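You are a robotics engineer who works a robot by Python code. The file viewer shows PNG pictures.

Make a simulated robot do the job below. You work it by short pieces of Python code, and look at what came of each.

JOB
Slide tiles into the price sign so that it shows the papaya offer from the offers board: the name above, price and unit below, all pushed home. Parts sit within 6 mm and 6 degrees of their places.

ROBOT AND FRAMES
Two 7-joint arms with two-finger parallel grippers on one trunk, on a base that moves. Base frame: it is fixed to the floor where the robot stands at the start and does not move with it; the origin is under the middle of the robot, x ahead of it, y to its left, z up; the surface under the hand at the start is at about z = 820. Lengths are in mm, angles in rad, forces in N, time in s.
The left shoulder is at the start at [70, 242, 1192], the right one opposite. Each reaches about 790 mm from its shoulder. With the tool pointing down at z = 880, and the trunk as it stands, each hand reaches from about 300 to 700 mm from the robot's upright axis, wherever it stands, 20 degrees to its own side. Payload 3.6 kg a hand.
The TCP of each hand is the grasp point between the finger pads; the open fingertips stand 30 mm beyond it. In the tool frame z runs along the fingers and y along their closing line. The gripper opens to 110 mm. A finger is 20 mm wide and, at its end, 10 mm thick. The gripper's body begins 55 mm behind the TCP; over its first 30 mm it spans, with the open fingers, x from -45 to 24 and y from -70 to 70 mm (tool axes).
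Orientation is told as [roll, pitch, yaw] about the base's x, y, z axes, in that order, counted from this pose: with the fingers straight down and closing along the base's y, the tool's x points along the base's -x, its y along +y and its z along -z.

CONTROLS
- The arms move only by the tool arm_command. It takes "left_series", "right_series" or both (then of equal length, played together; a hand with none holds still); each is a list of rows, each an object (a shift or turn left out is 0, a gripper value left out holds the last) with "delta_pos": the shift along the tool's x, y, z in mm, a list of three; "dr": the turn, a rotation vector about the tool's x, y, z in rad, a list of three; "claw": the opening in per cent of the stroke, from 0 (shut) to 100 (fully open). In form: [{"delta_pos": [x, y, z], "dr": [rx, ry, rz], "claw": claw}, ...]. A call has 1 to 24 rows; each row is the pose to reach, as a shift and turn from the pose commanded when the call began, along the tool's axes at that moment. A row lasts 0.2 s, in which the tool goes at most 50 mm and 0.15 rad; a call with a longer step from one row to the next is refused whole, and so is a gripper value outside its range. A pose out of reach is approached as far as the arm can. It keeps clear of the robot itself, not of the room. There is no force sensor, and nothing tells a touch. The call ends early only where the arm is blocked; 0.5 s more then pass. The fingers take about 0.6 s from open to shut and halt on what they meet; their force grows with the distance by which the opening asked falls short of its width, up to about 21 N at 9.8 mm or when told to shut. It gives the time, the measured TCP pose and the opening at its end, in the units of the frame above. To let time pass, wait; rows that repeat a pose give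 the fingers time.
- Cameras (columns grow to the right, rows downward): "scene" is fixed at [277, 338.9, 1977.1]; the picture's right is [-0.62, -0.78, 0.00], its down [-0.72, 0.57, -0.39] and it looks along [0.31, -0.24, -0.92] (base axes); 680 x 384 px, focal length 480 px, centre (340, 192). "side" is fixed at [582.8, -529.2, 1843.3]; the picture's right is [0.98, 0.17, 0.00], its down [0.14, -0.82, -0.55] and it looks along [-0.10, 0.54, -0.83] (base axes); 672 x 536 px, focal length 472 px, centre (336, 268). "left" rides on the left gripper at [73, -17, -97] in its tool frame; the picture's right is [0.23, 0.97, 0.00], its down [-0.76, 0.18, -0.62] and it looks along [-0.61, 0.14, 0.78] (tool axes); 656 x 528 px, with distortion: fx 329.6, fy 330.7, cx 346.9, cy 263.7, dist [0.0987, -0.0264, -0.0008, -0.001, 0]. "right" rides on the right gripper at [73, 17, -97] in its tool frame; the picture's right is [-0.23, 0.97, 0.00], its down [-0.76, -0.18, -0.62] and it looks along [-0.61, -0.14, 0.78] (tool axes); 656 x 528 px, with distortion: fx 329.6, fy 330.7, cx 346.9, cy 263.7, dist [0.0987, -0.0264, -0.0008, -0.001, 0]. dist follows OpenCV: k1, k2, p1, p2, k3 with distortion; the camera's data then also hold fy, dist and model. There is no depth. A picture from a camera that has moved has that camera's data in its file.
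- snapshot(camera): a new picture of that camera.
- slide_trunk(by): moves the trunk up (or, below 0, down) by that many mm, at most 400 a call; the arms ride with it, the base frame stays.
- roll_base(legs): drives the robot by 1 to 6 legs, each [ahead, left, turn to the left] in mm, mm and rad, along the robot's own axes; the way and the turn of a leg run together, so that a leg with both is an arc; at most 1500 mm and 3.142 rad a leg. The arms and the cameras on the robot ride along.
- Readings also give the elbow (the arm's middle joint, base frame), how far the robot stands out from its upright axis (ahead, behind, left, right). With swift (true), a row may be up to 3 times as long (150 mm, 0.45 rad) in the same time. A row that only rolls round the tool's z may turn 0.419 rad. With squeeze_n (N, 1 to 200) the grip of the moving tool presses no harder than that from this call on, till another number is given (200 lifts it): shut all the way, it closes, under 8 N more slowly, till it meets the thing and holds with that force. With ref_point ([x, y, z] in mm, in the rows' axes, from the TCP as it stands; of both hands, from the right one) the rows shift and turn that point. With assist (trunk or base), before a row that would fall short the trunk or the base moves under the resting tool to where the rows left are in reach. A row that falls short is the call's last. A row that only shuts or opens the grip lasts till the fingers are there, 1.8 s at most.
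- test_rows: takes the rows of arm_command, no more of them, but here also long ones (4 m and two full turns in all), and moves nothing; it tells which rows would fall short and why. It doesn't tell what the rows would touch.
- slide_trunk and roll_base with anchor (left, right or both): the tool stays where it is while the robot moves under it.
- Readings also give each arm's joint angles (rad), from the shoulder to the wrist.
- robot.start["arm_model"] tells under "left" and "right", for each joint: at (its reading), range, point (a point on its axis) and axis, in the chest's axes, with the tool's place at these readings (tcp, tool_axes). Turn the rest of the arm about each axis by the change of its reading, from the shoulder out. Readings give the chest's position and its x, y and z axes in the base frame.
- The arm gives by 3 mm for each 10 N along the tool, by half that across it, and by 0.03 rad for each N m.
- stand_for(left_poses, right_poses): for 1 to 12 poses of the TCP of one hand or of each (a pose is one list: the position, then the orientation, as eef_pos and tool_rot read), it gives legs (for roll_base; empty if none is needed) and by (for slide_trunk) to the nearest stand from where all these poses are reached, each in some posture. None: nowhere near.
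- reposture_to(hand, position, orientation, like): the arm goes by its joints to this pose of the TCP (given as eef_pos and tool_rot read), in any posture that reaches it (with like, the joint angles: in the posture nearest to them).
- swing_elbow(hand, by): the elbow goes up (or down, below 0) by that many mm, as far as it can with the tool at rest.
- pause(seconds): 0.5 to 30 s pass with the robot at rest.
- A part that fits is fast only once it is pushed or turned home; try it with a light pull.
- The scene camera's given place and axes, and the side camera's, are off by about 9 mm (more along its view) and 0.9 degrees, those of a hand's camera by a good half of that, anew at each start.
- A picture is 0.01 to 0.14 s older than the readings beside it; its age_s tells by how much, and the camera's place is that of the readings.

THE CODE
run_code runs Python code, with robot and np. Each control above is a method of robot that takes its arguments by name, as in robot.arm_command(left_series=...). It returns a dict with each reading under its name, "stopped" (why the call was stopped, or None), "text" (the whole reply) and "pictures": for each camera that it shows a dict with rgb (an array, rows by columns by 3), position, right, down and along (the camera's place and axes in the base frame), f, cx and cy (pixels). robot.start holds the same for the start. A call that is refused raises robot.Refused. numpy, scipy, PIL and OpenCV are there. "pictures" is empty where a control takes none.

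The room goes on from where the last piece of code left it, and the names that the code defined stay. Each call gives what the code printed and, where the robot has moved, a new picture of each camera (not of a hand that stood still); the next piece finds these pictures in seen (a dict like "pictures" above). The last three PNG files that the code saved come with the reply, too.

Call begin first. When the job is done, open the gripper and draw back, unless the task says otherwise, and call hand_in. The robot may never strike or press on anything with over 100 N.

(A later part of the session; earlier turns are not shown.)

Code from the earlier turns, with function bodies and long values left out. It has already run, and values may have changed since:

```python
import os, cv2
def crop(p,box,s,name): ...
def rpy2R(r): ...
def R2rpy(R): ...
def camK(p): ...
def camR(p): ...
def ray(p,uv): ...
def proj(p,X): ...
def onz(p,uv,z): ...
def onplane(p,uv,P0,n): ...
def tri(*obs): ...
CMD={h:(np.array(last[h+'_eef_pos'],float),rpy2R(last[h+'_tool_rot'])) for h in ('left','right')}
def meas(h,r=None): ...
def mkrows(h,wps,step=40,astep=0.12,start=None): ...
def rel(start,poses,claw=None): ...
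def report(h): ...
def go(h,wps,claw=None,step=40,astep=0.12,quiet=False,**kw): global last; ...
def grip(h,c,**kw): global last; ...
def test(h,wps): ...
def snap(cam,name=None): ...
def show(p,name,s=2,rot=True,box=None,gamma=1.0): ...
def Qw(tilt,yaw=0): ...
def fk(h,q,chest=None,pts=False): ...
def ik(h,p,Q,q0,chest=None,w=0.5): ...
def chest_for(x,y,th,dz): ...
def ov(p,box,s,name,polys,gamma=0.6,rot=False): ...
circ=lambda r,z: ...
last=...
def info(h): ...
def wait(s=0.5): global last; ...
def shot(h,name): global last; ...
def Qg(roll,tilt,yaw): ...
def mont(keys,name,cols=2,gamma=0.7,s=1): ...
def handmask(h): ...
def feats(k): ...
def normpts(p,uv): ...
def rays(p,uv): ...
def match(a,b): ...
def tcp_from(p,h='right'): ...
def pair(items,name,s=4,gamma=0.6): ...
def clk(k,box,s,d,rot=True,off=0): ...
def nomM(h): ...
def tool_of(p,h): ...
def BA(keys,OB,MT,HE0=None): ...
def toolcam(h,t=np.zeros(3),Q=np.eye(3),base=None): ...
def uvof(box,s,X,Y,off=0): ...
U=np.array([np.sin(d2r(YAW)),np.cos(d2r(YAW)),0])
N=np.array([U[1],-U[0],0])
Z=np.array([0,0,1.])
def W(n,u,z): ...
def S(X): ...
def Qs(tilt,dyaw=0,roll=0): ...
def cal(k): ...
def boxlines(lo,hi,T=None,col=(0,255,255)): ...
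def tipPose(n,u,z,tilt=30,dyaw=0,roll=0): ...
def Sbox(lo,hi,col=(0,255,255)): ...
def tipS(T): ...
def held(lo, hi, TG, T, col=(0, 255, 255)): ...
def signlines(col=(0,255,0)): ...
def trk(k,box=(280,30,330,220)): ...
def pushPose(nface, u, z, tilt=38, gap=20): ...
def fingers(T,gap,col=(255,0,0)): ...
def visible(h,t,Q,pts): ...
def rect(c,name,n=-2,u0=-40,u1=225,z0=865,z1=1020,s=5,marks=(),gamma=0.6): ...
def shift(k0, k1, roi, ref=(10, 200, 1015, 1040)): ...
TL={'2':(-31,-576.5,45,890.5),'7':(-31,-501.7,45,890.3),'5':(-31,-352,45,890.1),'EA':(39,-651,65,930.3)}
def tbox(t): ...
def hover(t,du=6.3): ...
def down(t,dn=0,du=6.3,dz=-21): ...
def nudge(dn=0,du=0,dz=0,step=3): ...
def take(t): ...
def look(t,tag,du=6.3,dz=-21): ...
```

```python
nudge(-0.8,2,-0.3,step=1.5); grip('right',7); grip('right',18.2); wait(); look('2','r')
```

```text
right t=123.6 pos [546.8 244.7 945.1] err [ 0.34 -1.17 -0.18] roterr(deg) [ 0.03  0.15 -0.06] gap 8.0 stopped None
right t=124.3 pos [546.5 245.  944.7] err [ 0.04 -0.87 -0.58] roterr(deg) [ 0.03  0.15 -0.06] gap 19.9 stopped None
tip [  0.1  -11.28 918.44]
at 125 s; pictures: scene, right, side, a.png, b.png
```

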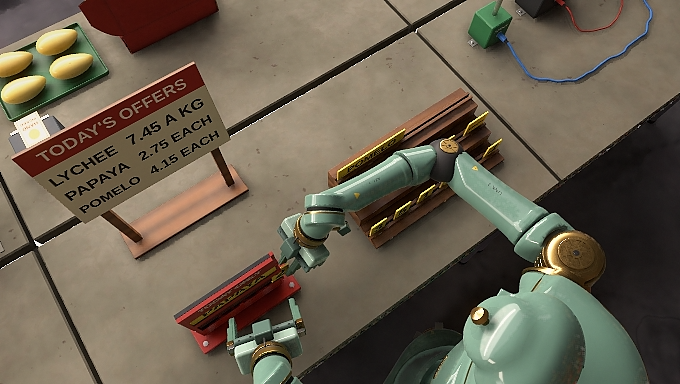

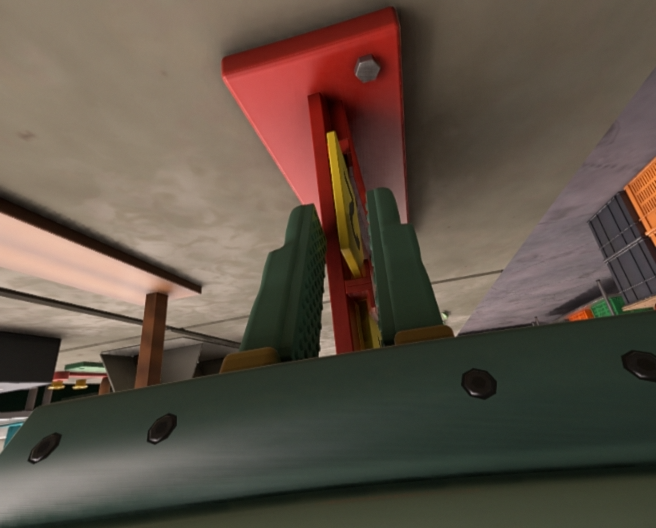

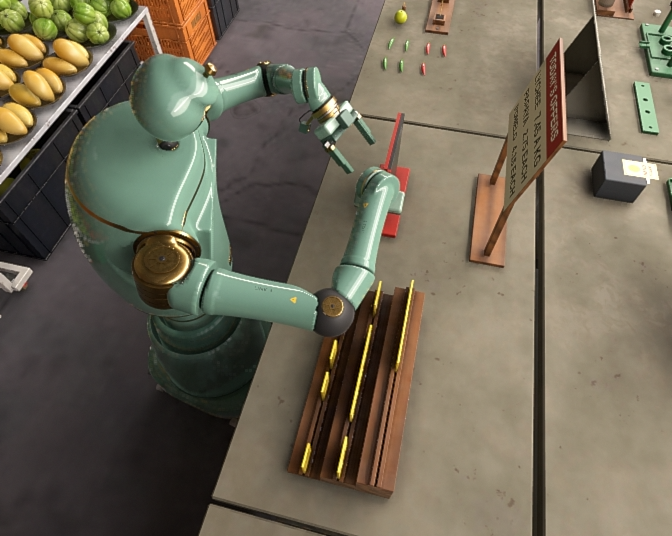

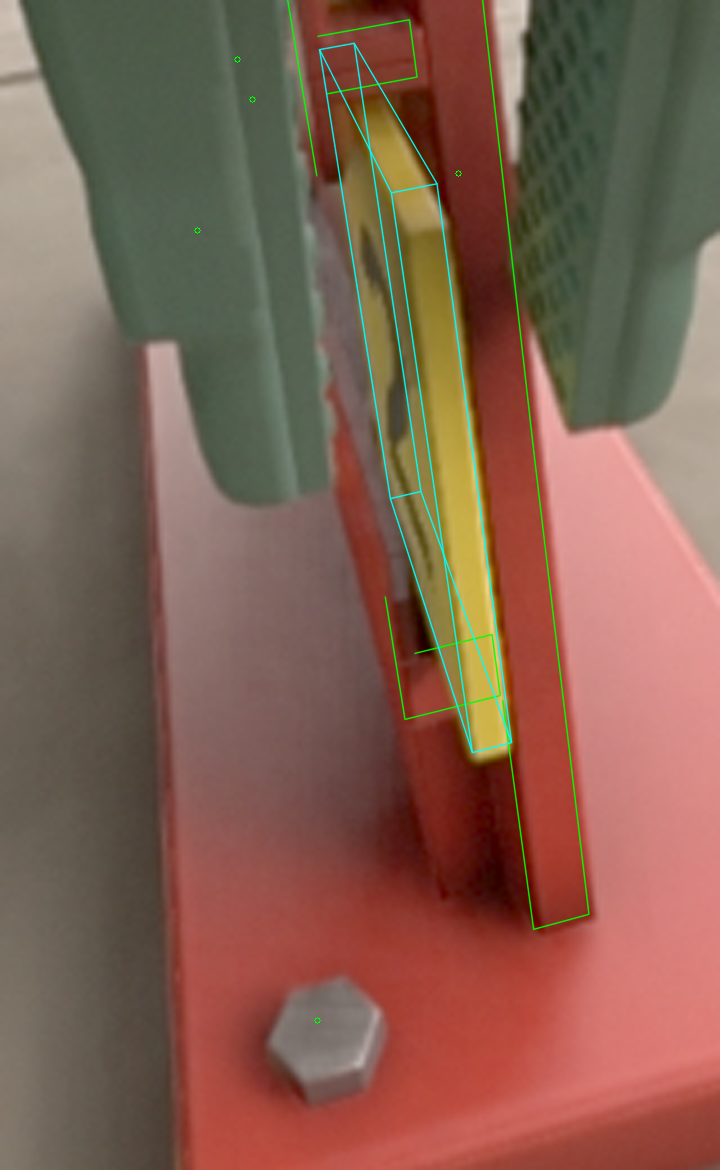

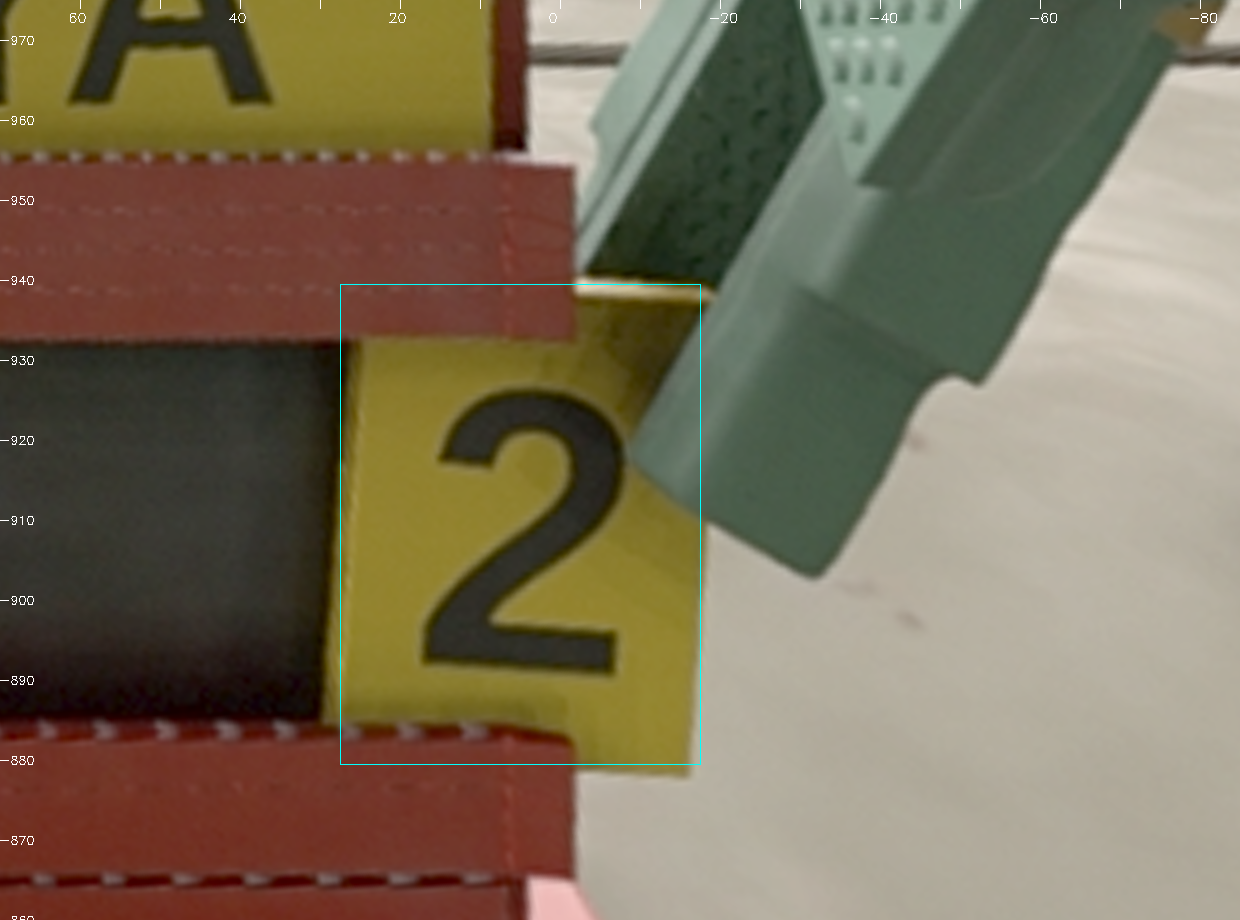

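```python
def pushin(t,u_end=7,z=912,back=30):
    nudge(0,-back,0,step=8)
    tp=tipS(CMD['right'])
    go('right',[pushPose(3,tp[1]+10,z)],step=5,astep=0.05,quiet=True)
    go('right',[pushPose(3,-6,z)],step=3,quiet=True)
    go('right',[pushPose(1.6,-3,z),pushPose(1.6,u_end,z)],step=2,quiet=True); wait(); report('right'); info('right')
    shot('right','Rq'+t);shot('left','Lq'+t);c=cal('Rq'+t);print('tip',tipS(c['tool']))
    rect(cal('Lq'+t),'b.png')
pushin('2')
```

```text
right t=131.7 pos [557.5 251.3 929.9] err [-0.63  0.72  0.42] roterr(deg) [ 0.04 -0.14 -0.02] gap 19.9 stopped None
  q [ 1.49  0.38 -1.26  1.61 -2.16  1.3   2.68] elbow [481.8, -147.6, 1032.8]
tip [ 10.65  -0.75 906.35]
at 132 s; pictures: scene, right, side, b.png
```

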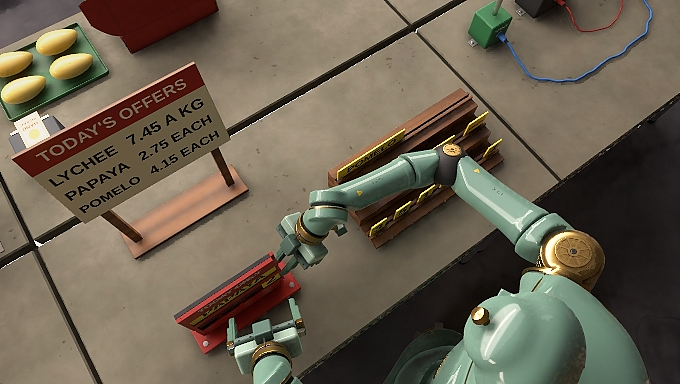

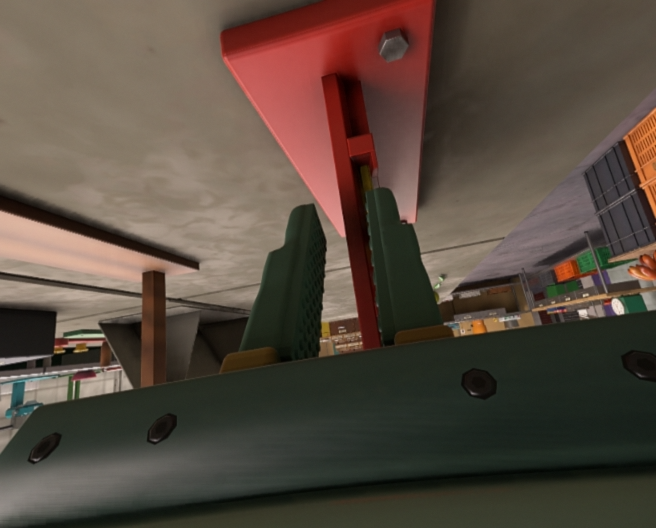

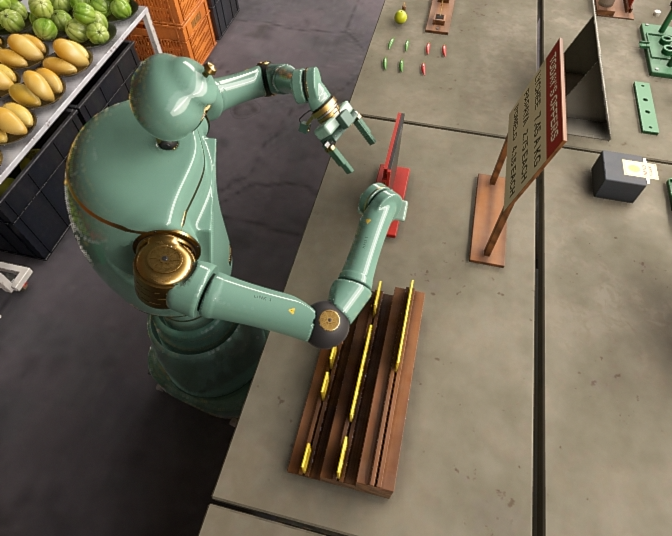

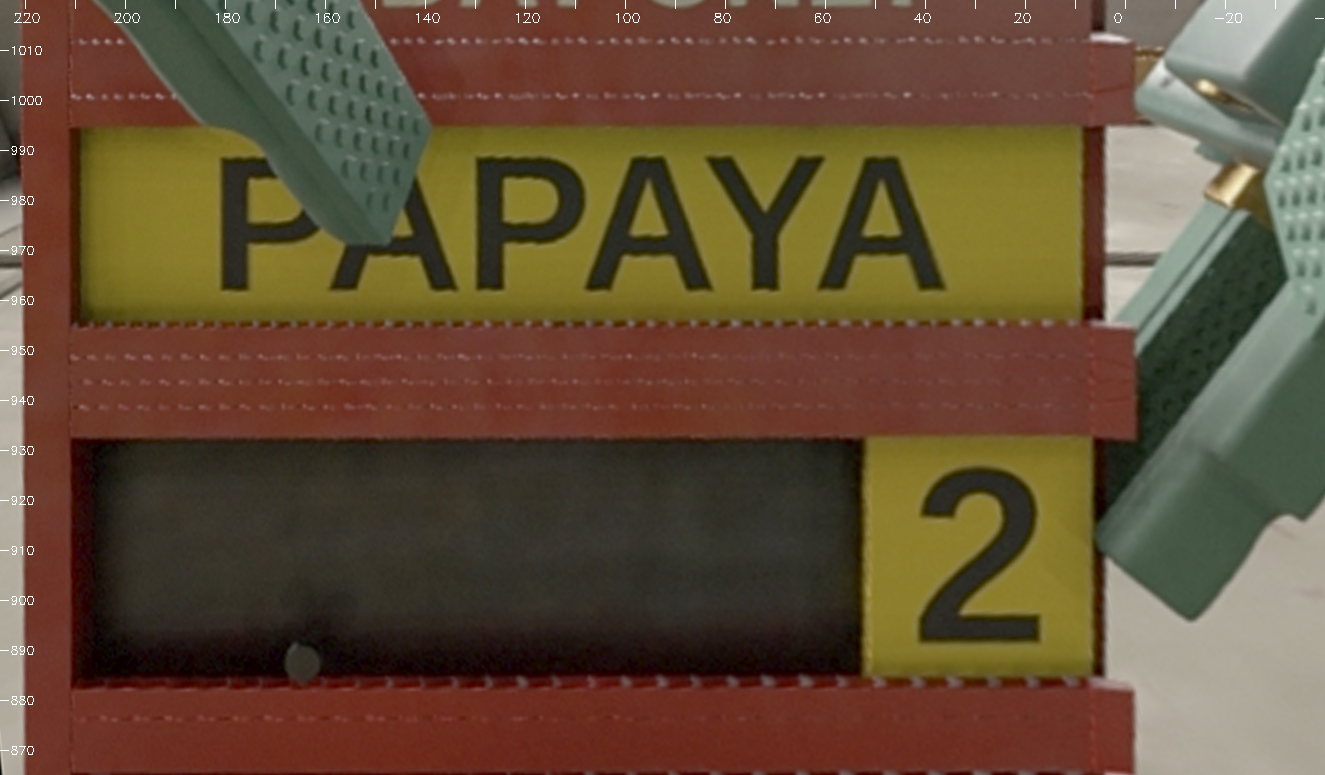

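```python
def leave():
    nudge(0,-30,0,step=6)
leave(); hover('7',5)
```

```text
right t=138.6 pos [ 488.6 -237.7  932.6] err [0.23 0.96 0.32] roterr(deg) [ 0.14 -0.01 -0.31] gap 26.1 stopped None
right t=139.1 pos [ 488.5 -237.7  932.5] err [0.13 0.96 0.22] roterr(deg) [ 0.14  0.04 -0.28] gap 26.1 stopped None
  q [ 1.46  1.83 -1.38  2.05 -1.47  1.38  1.61] elbow [218.7, -448.0, 1138.2]
[ -31.06 -496.14  906.09]
at 139 s; pictures: scene, right, side, a.png
```

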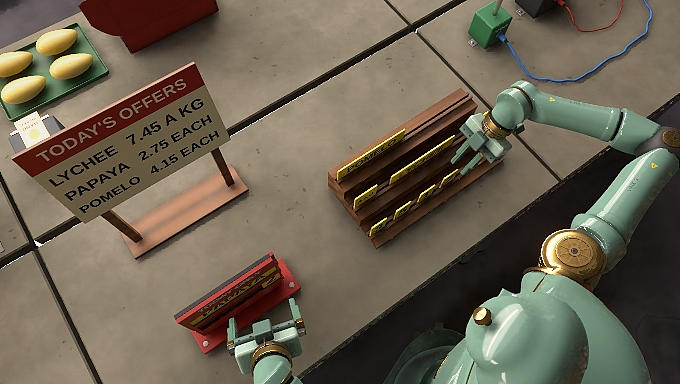

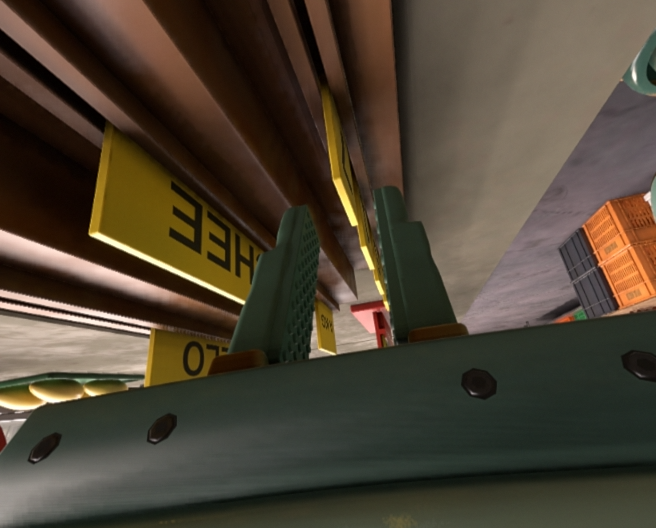

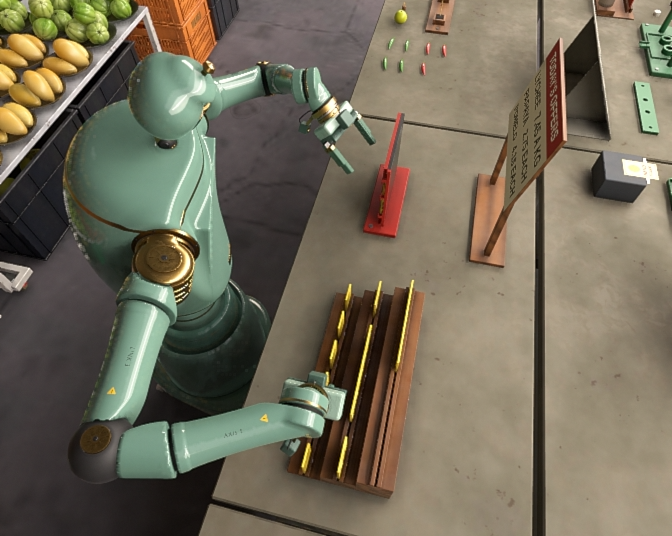

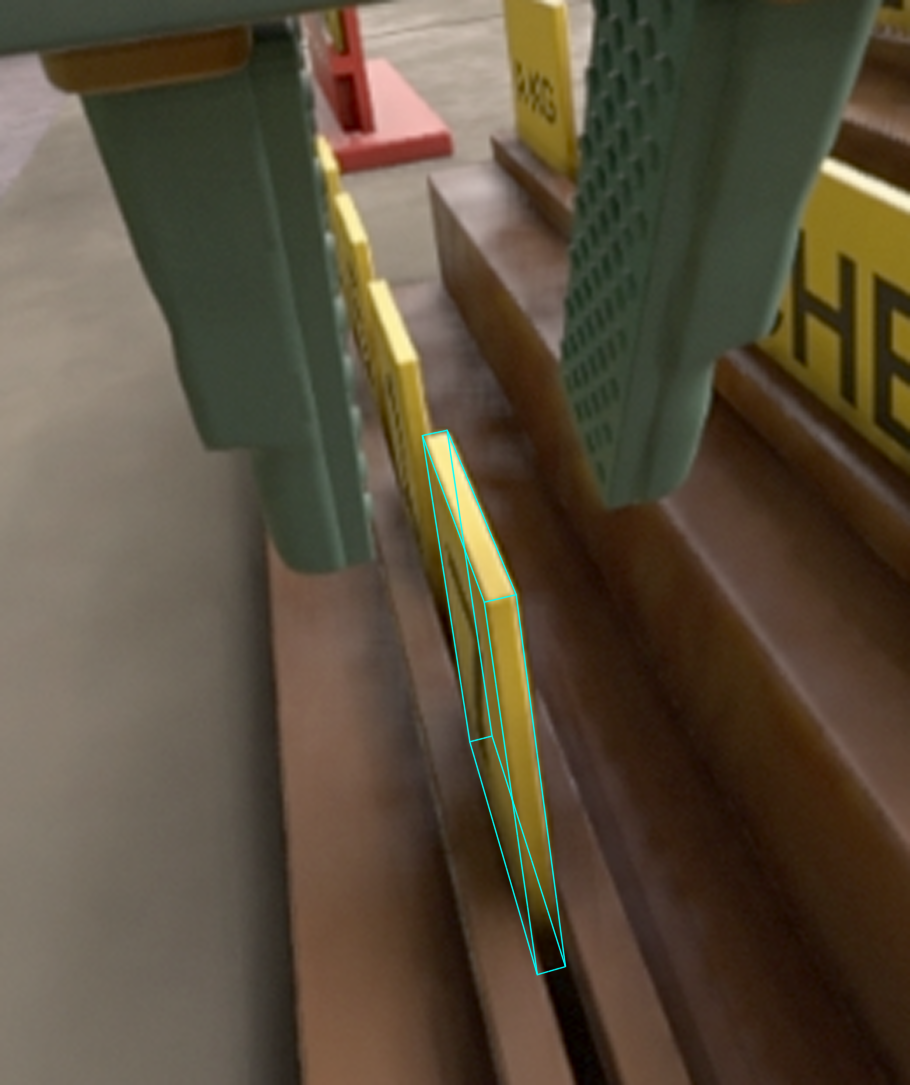

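```python
down('7',0,4.5,-21.5); os.replace('a.png','c.png'); take('7'); look('7','p',5)
```

```text
right t=140.3 pos [ 487.5 -237.3  895.9] err [-0.84  1.86  1.12] roterr(deg) [ 0.25  0.03 -0.28] gap 26.1 stopped None
right t=140.8 pos [ 487.4 -237.3  896.2] err [-0.94  1.86  1.42] roterr(deg) [ 0.14  0.04 -0.28] gap 26.1 stopped None
[ -31.99 -495.81  869.54]
right t=141.4 pos [ 488.3 -237.5  895.4] err [-0.04  1.66  0.62] roterr(deg) [ 0.14  0.04 -0.28] gap 9.9 stopped None
right t=142.1 pos [ 487.9 -238.   895.8] err [-0.44  1.16  1.02] roterr(deg) [ 0.14 -0.01 -0.31] gap 3.1 stopped None
right t=144.9 pos [ 488.6 -239.3  962.4] err [ 0.26 -0.14 -0.38] roterr(deg) [ 0.14  0.04 -0.28] gap 3.1 stopped None
right t=150.7 pos [545.1 207.  945.4] err [ 1.2   0.05 -0.18] roterr(deg) [ 0.14  0.04 -0.28] gap 3.1 stopped None
right t=151.7 pos [545.2 206.9 945.7] err [ 1.3  -0.05  0.12] roterr(deg) [ 0.14  0.04 -0.28] gap 3.1 stopped None
  q [ 1.56  0.47 -1.29  1.72 -2.16  1.48  2.68] elbow [488.1, -169.5, 1063.0]
tip [  0.66 -49.44 919.9 ]
at 152 s; pictures: scene, right, side, c.png, a.png, b.png
```

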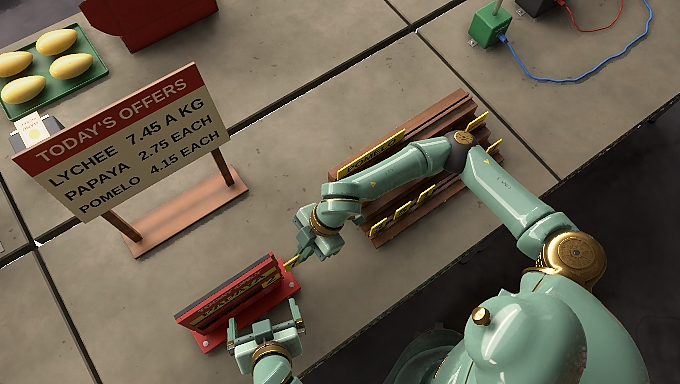

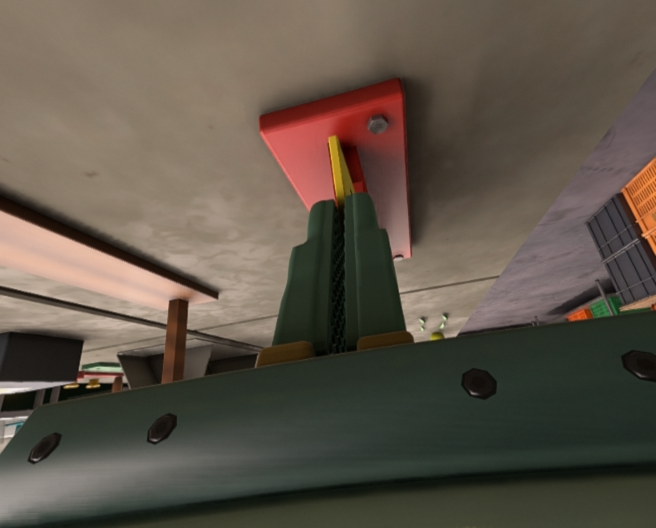

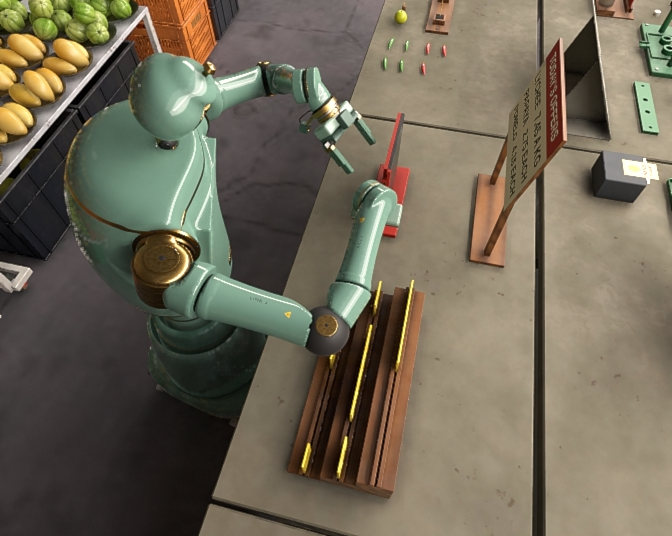

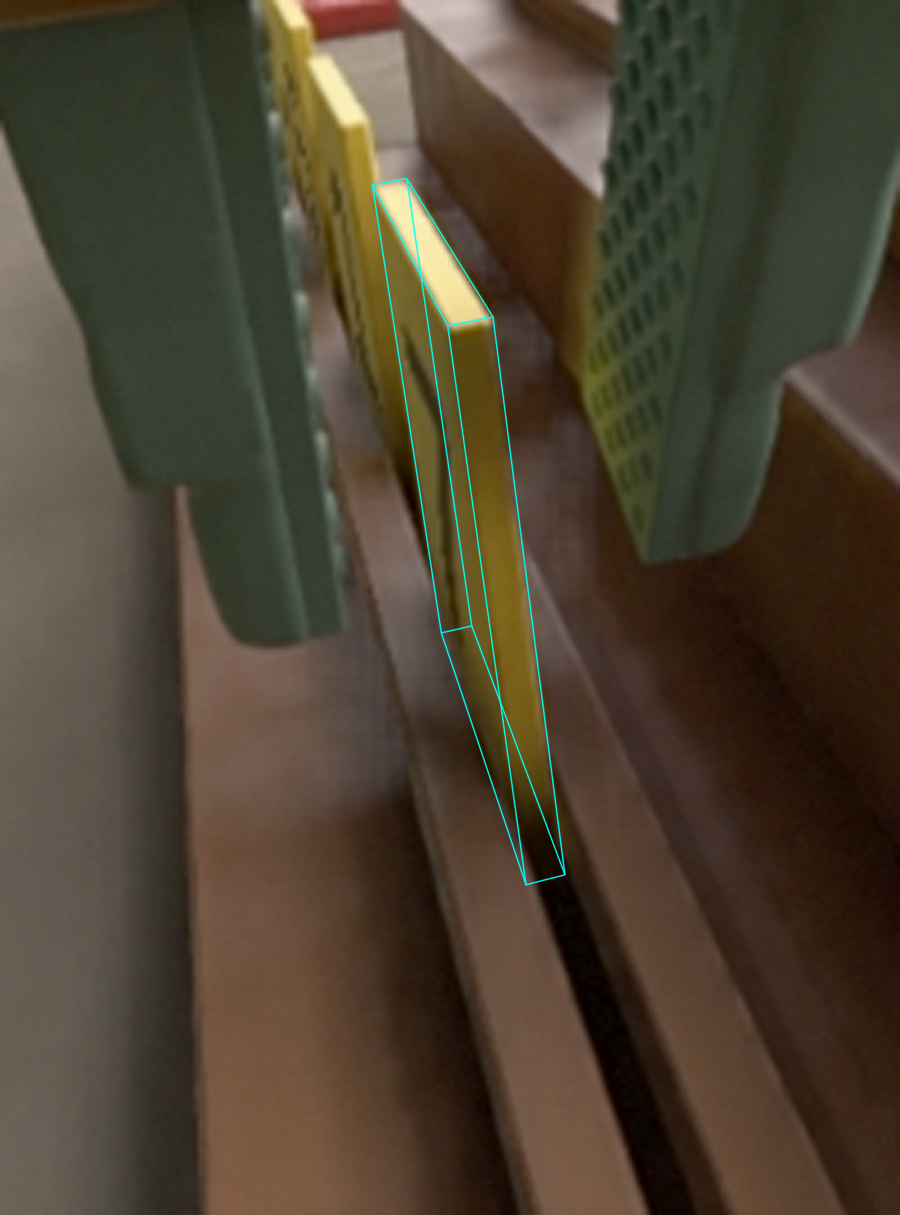

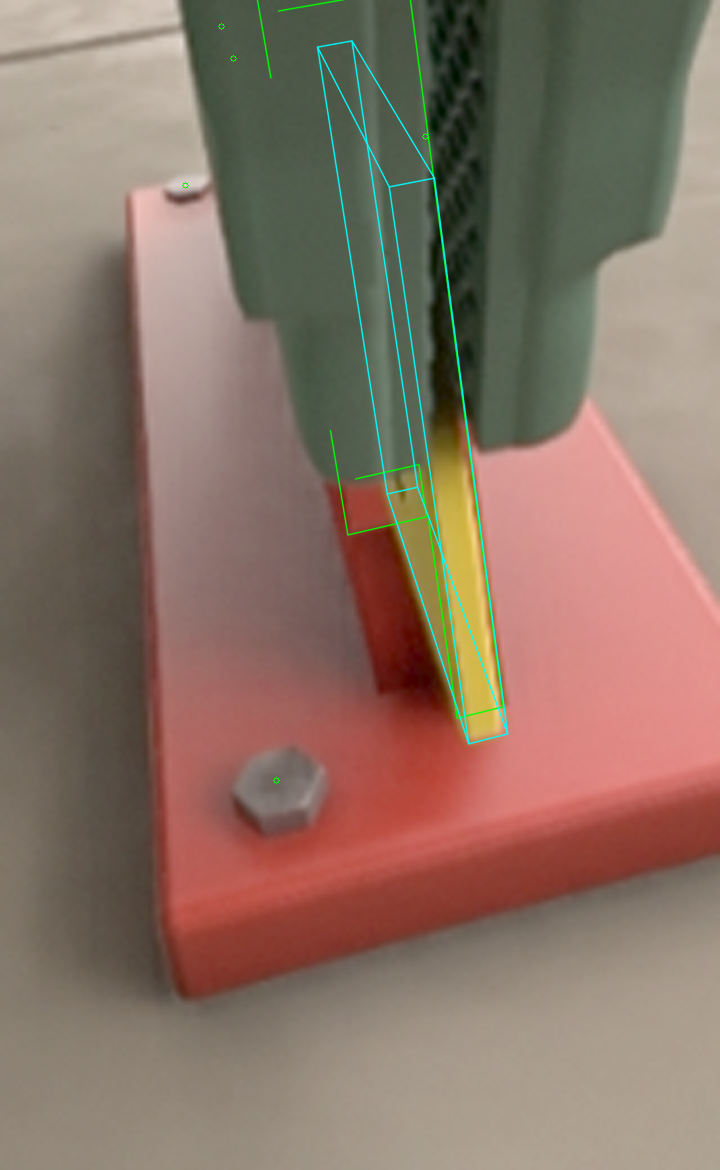

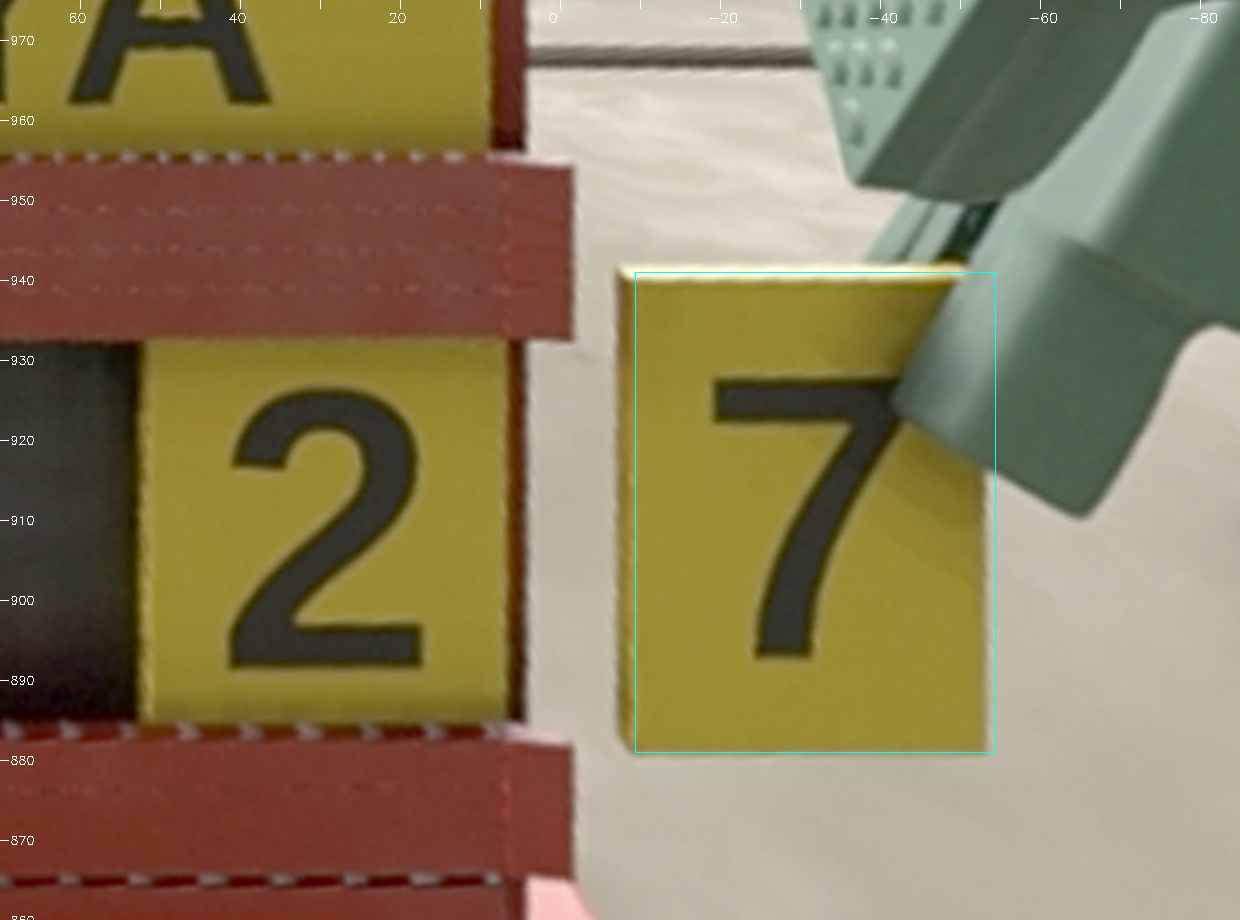

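```python
nudge(0,38.5,-0.6,step=3); wait(); report('right'); look('7','i',5)
```

```text
right t=155.0 pos [546.9 245.8 945. ] err [0.87 0.4  0.02] roterr(deg) [ 0.25  0.03 -0.28] gap 3.1 stopped None
tip [ -0.13 -10.57 918.54]
at 155 s; pictures: scene, right, side, a.png, b.png
```

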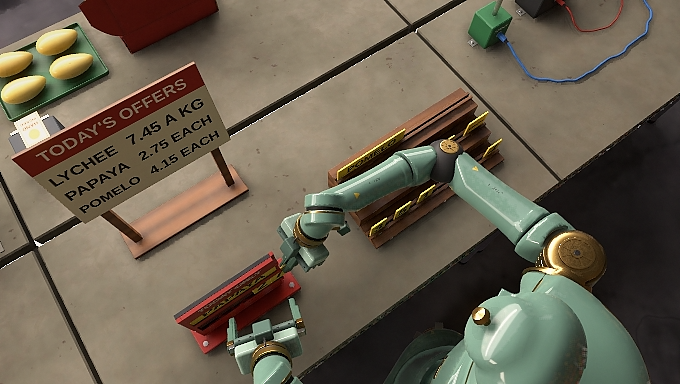

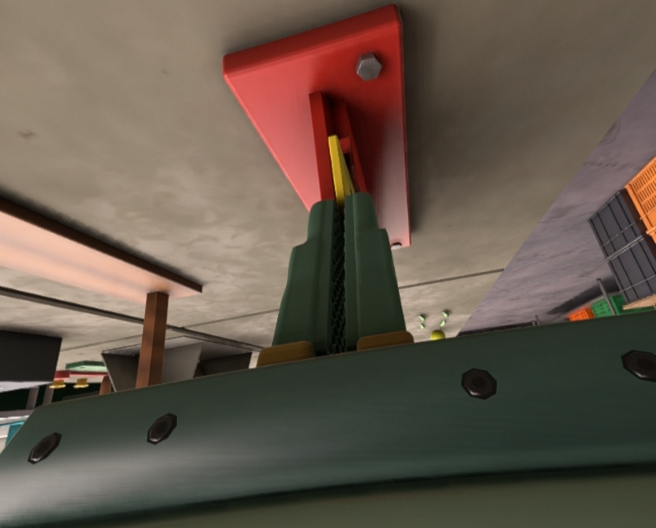

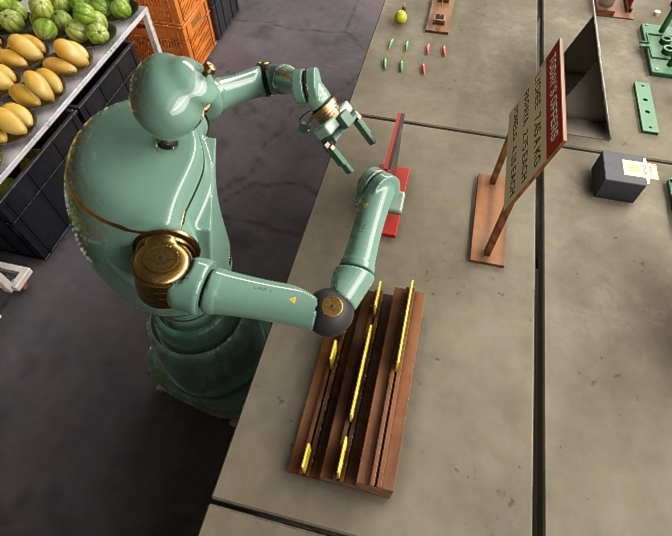

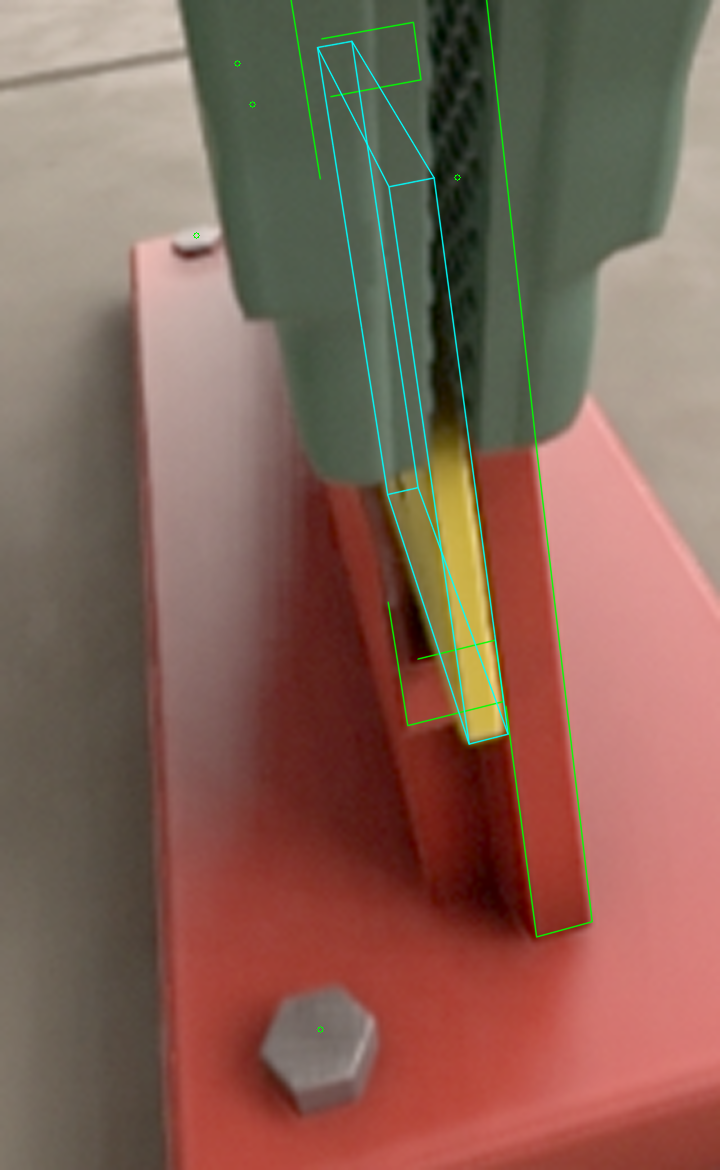

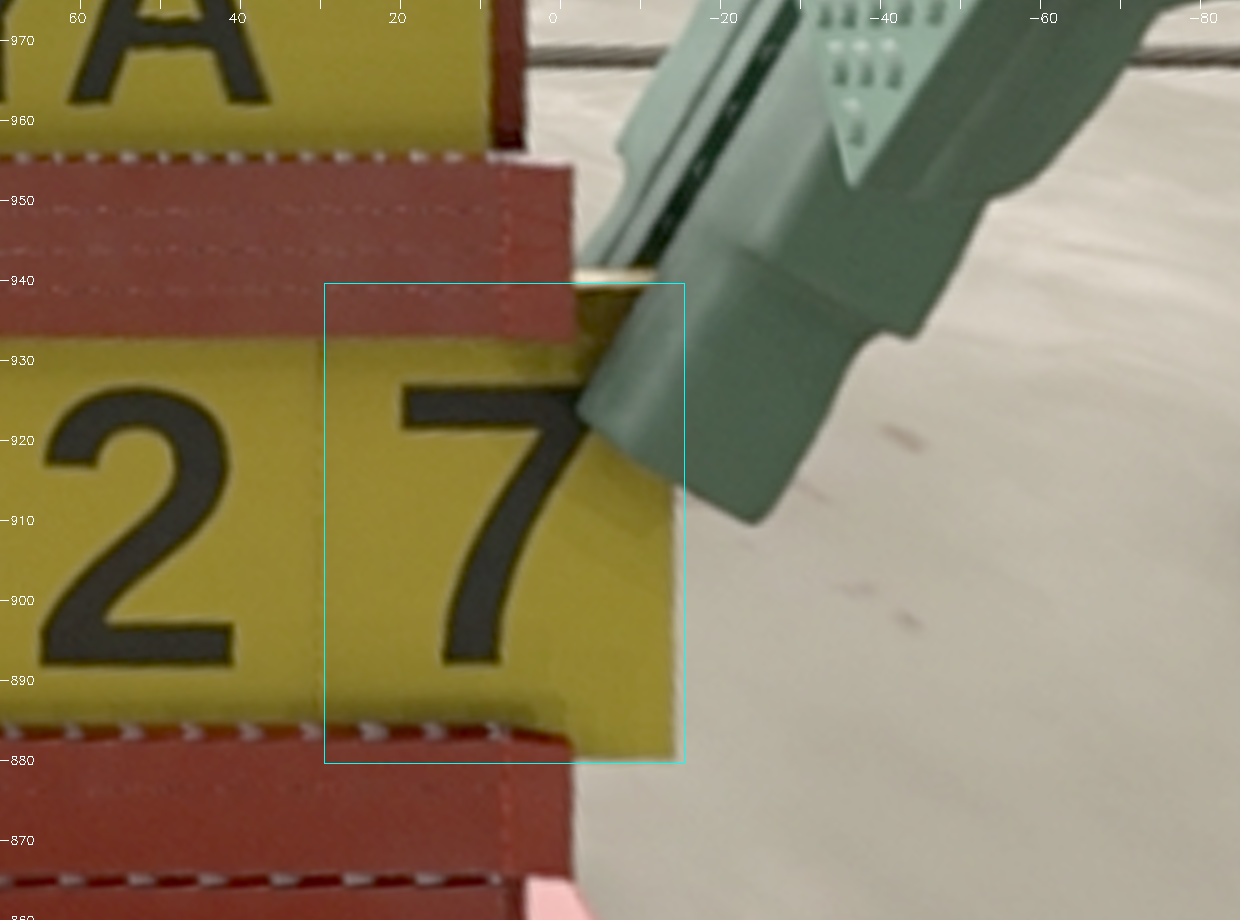

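```python
grip('right',7); grip('right',18.2); wait(); look('7','r',5); os.replace('b.png','c.png'); pushin('7')
```

```text
right t=155.6 pos [547.  246.  944.5] err [ 0.97  0.6  -0.48] roterr(deg) [ 0.03  0.15 -0.17] gap 7.8 stopped None
right t=156.2 pos [547.7 244.5 944. ] err [ 1.67 -0.9  -0.98] roterr(deg) [ 0.03  0.15 -0.28] gap 20.1 stopped None
tip [  1.05 -11.08 918.51]
right t=164.2 pos [558.3 251.  930.5] err [0.17 0.42 1.02] roterr(deg) [-0.36 -0.02 -0.23] gap 20.1 stopped None
  q [ 1.47  0.38 -1.24  1.6  -2.18  1.33  2.67] elbow [483.7, -142.0, 1030.9]
tip [ 11.    -0.8  905.95]
at 164 s; pictures: scene, right, side, a.png, c.png, b.png
```

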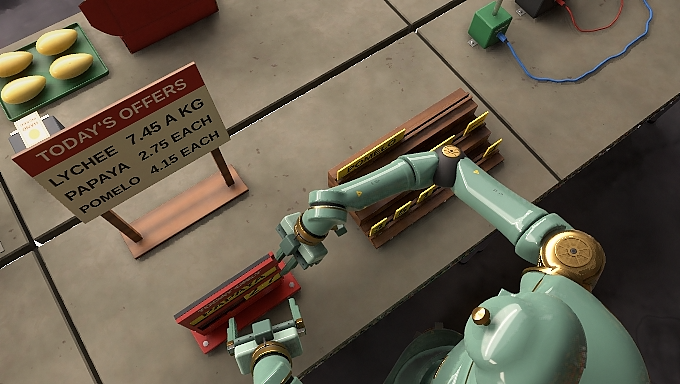

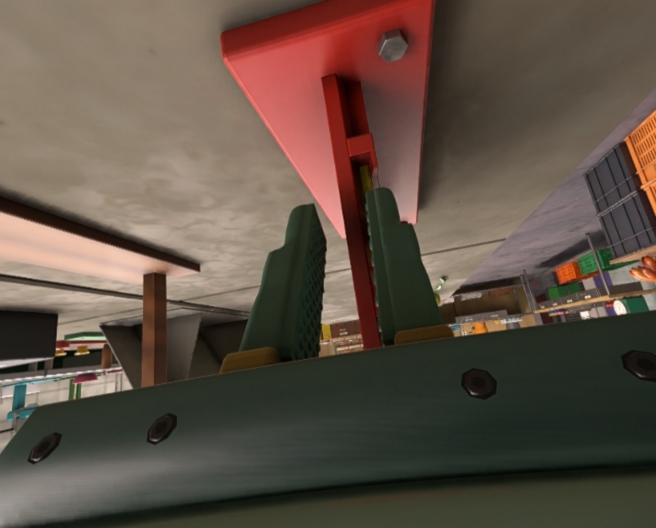

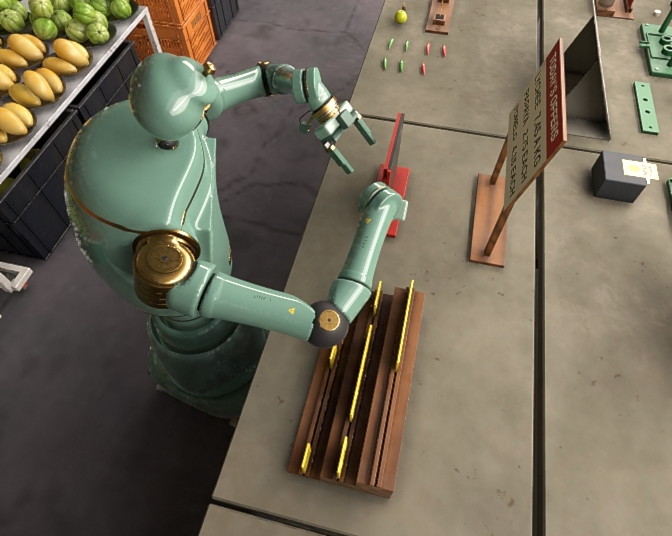

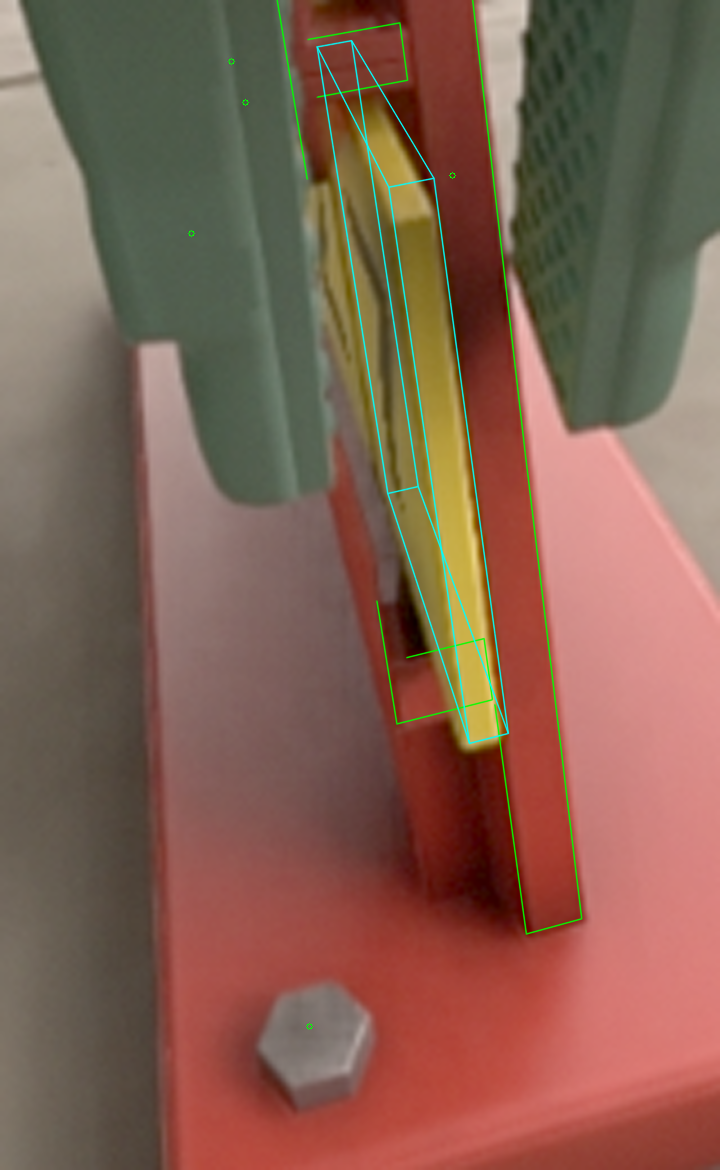

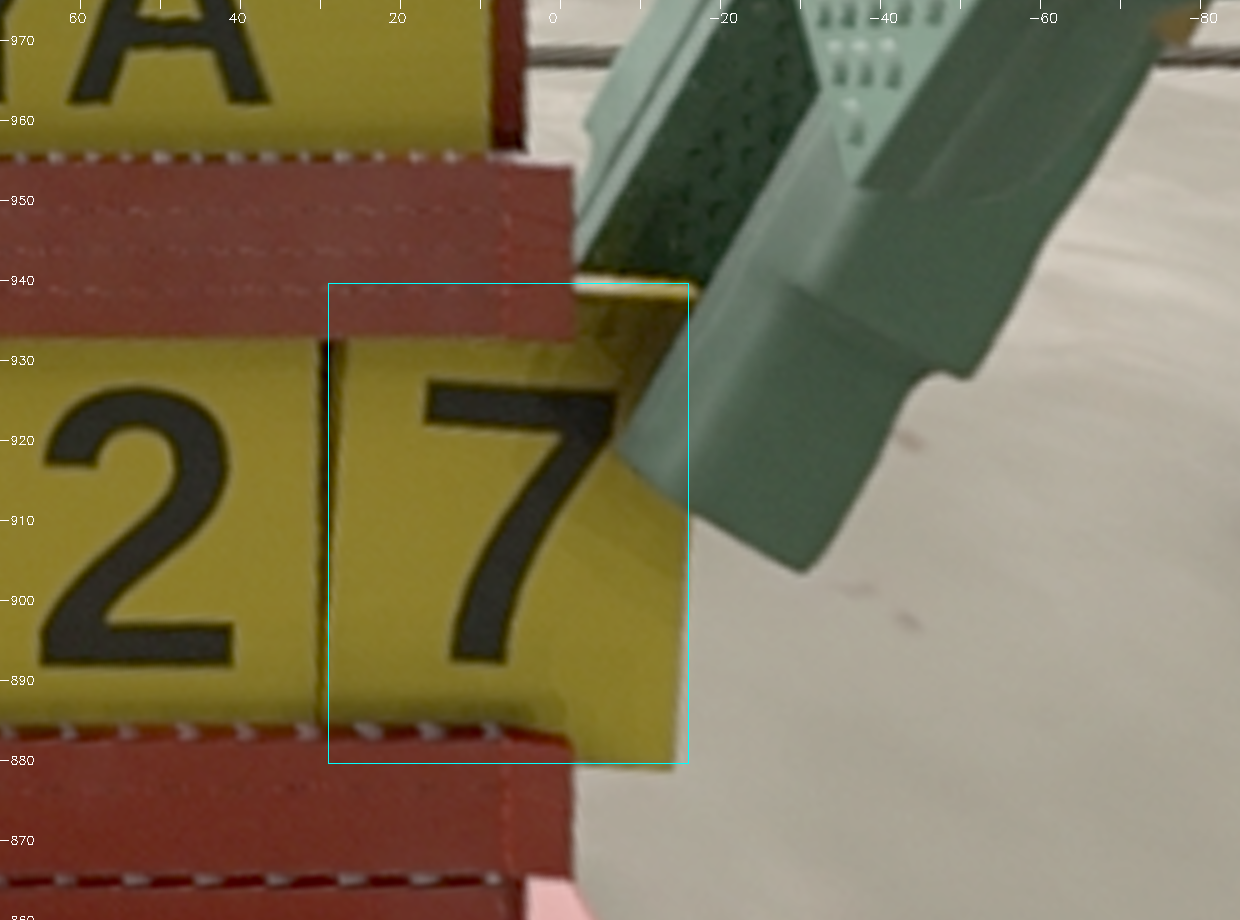

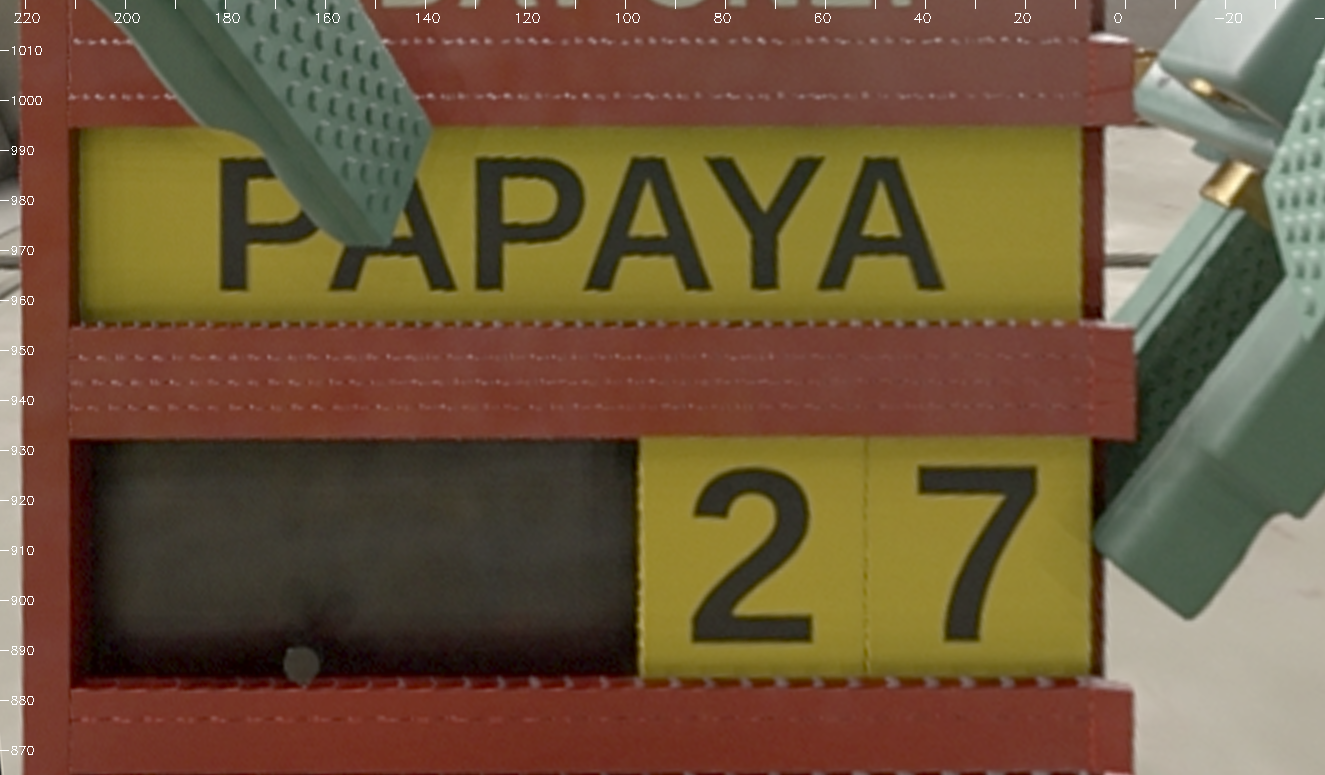

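```python
leave(); hover('5',5)
```

```text
right t=169.8 pos [496.  -88.9 931.9] err [-0.65  0.29 -0.18] roterr(deg) [-0.03  0.    0.09] gap 25.8 stopped None
right t=170.3 pos [496.1 -88.9 932.1] err [-0.55  0.29  0.02] roterr(deg) [-0.03  0.05  0.17] gap 25.8 stopped None
  q [ 1.3   1.47 -1.12  2.24 -1.74  1.31  2.23] elbow [317.4, -414.9, 1098.2]
[ -31.93 -347.97  904.77]
at 170 s; pictures: scene, right, side, a.png
```

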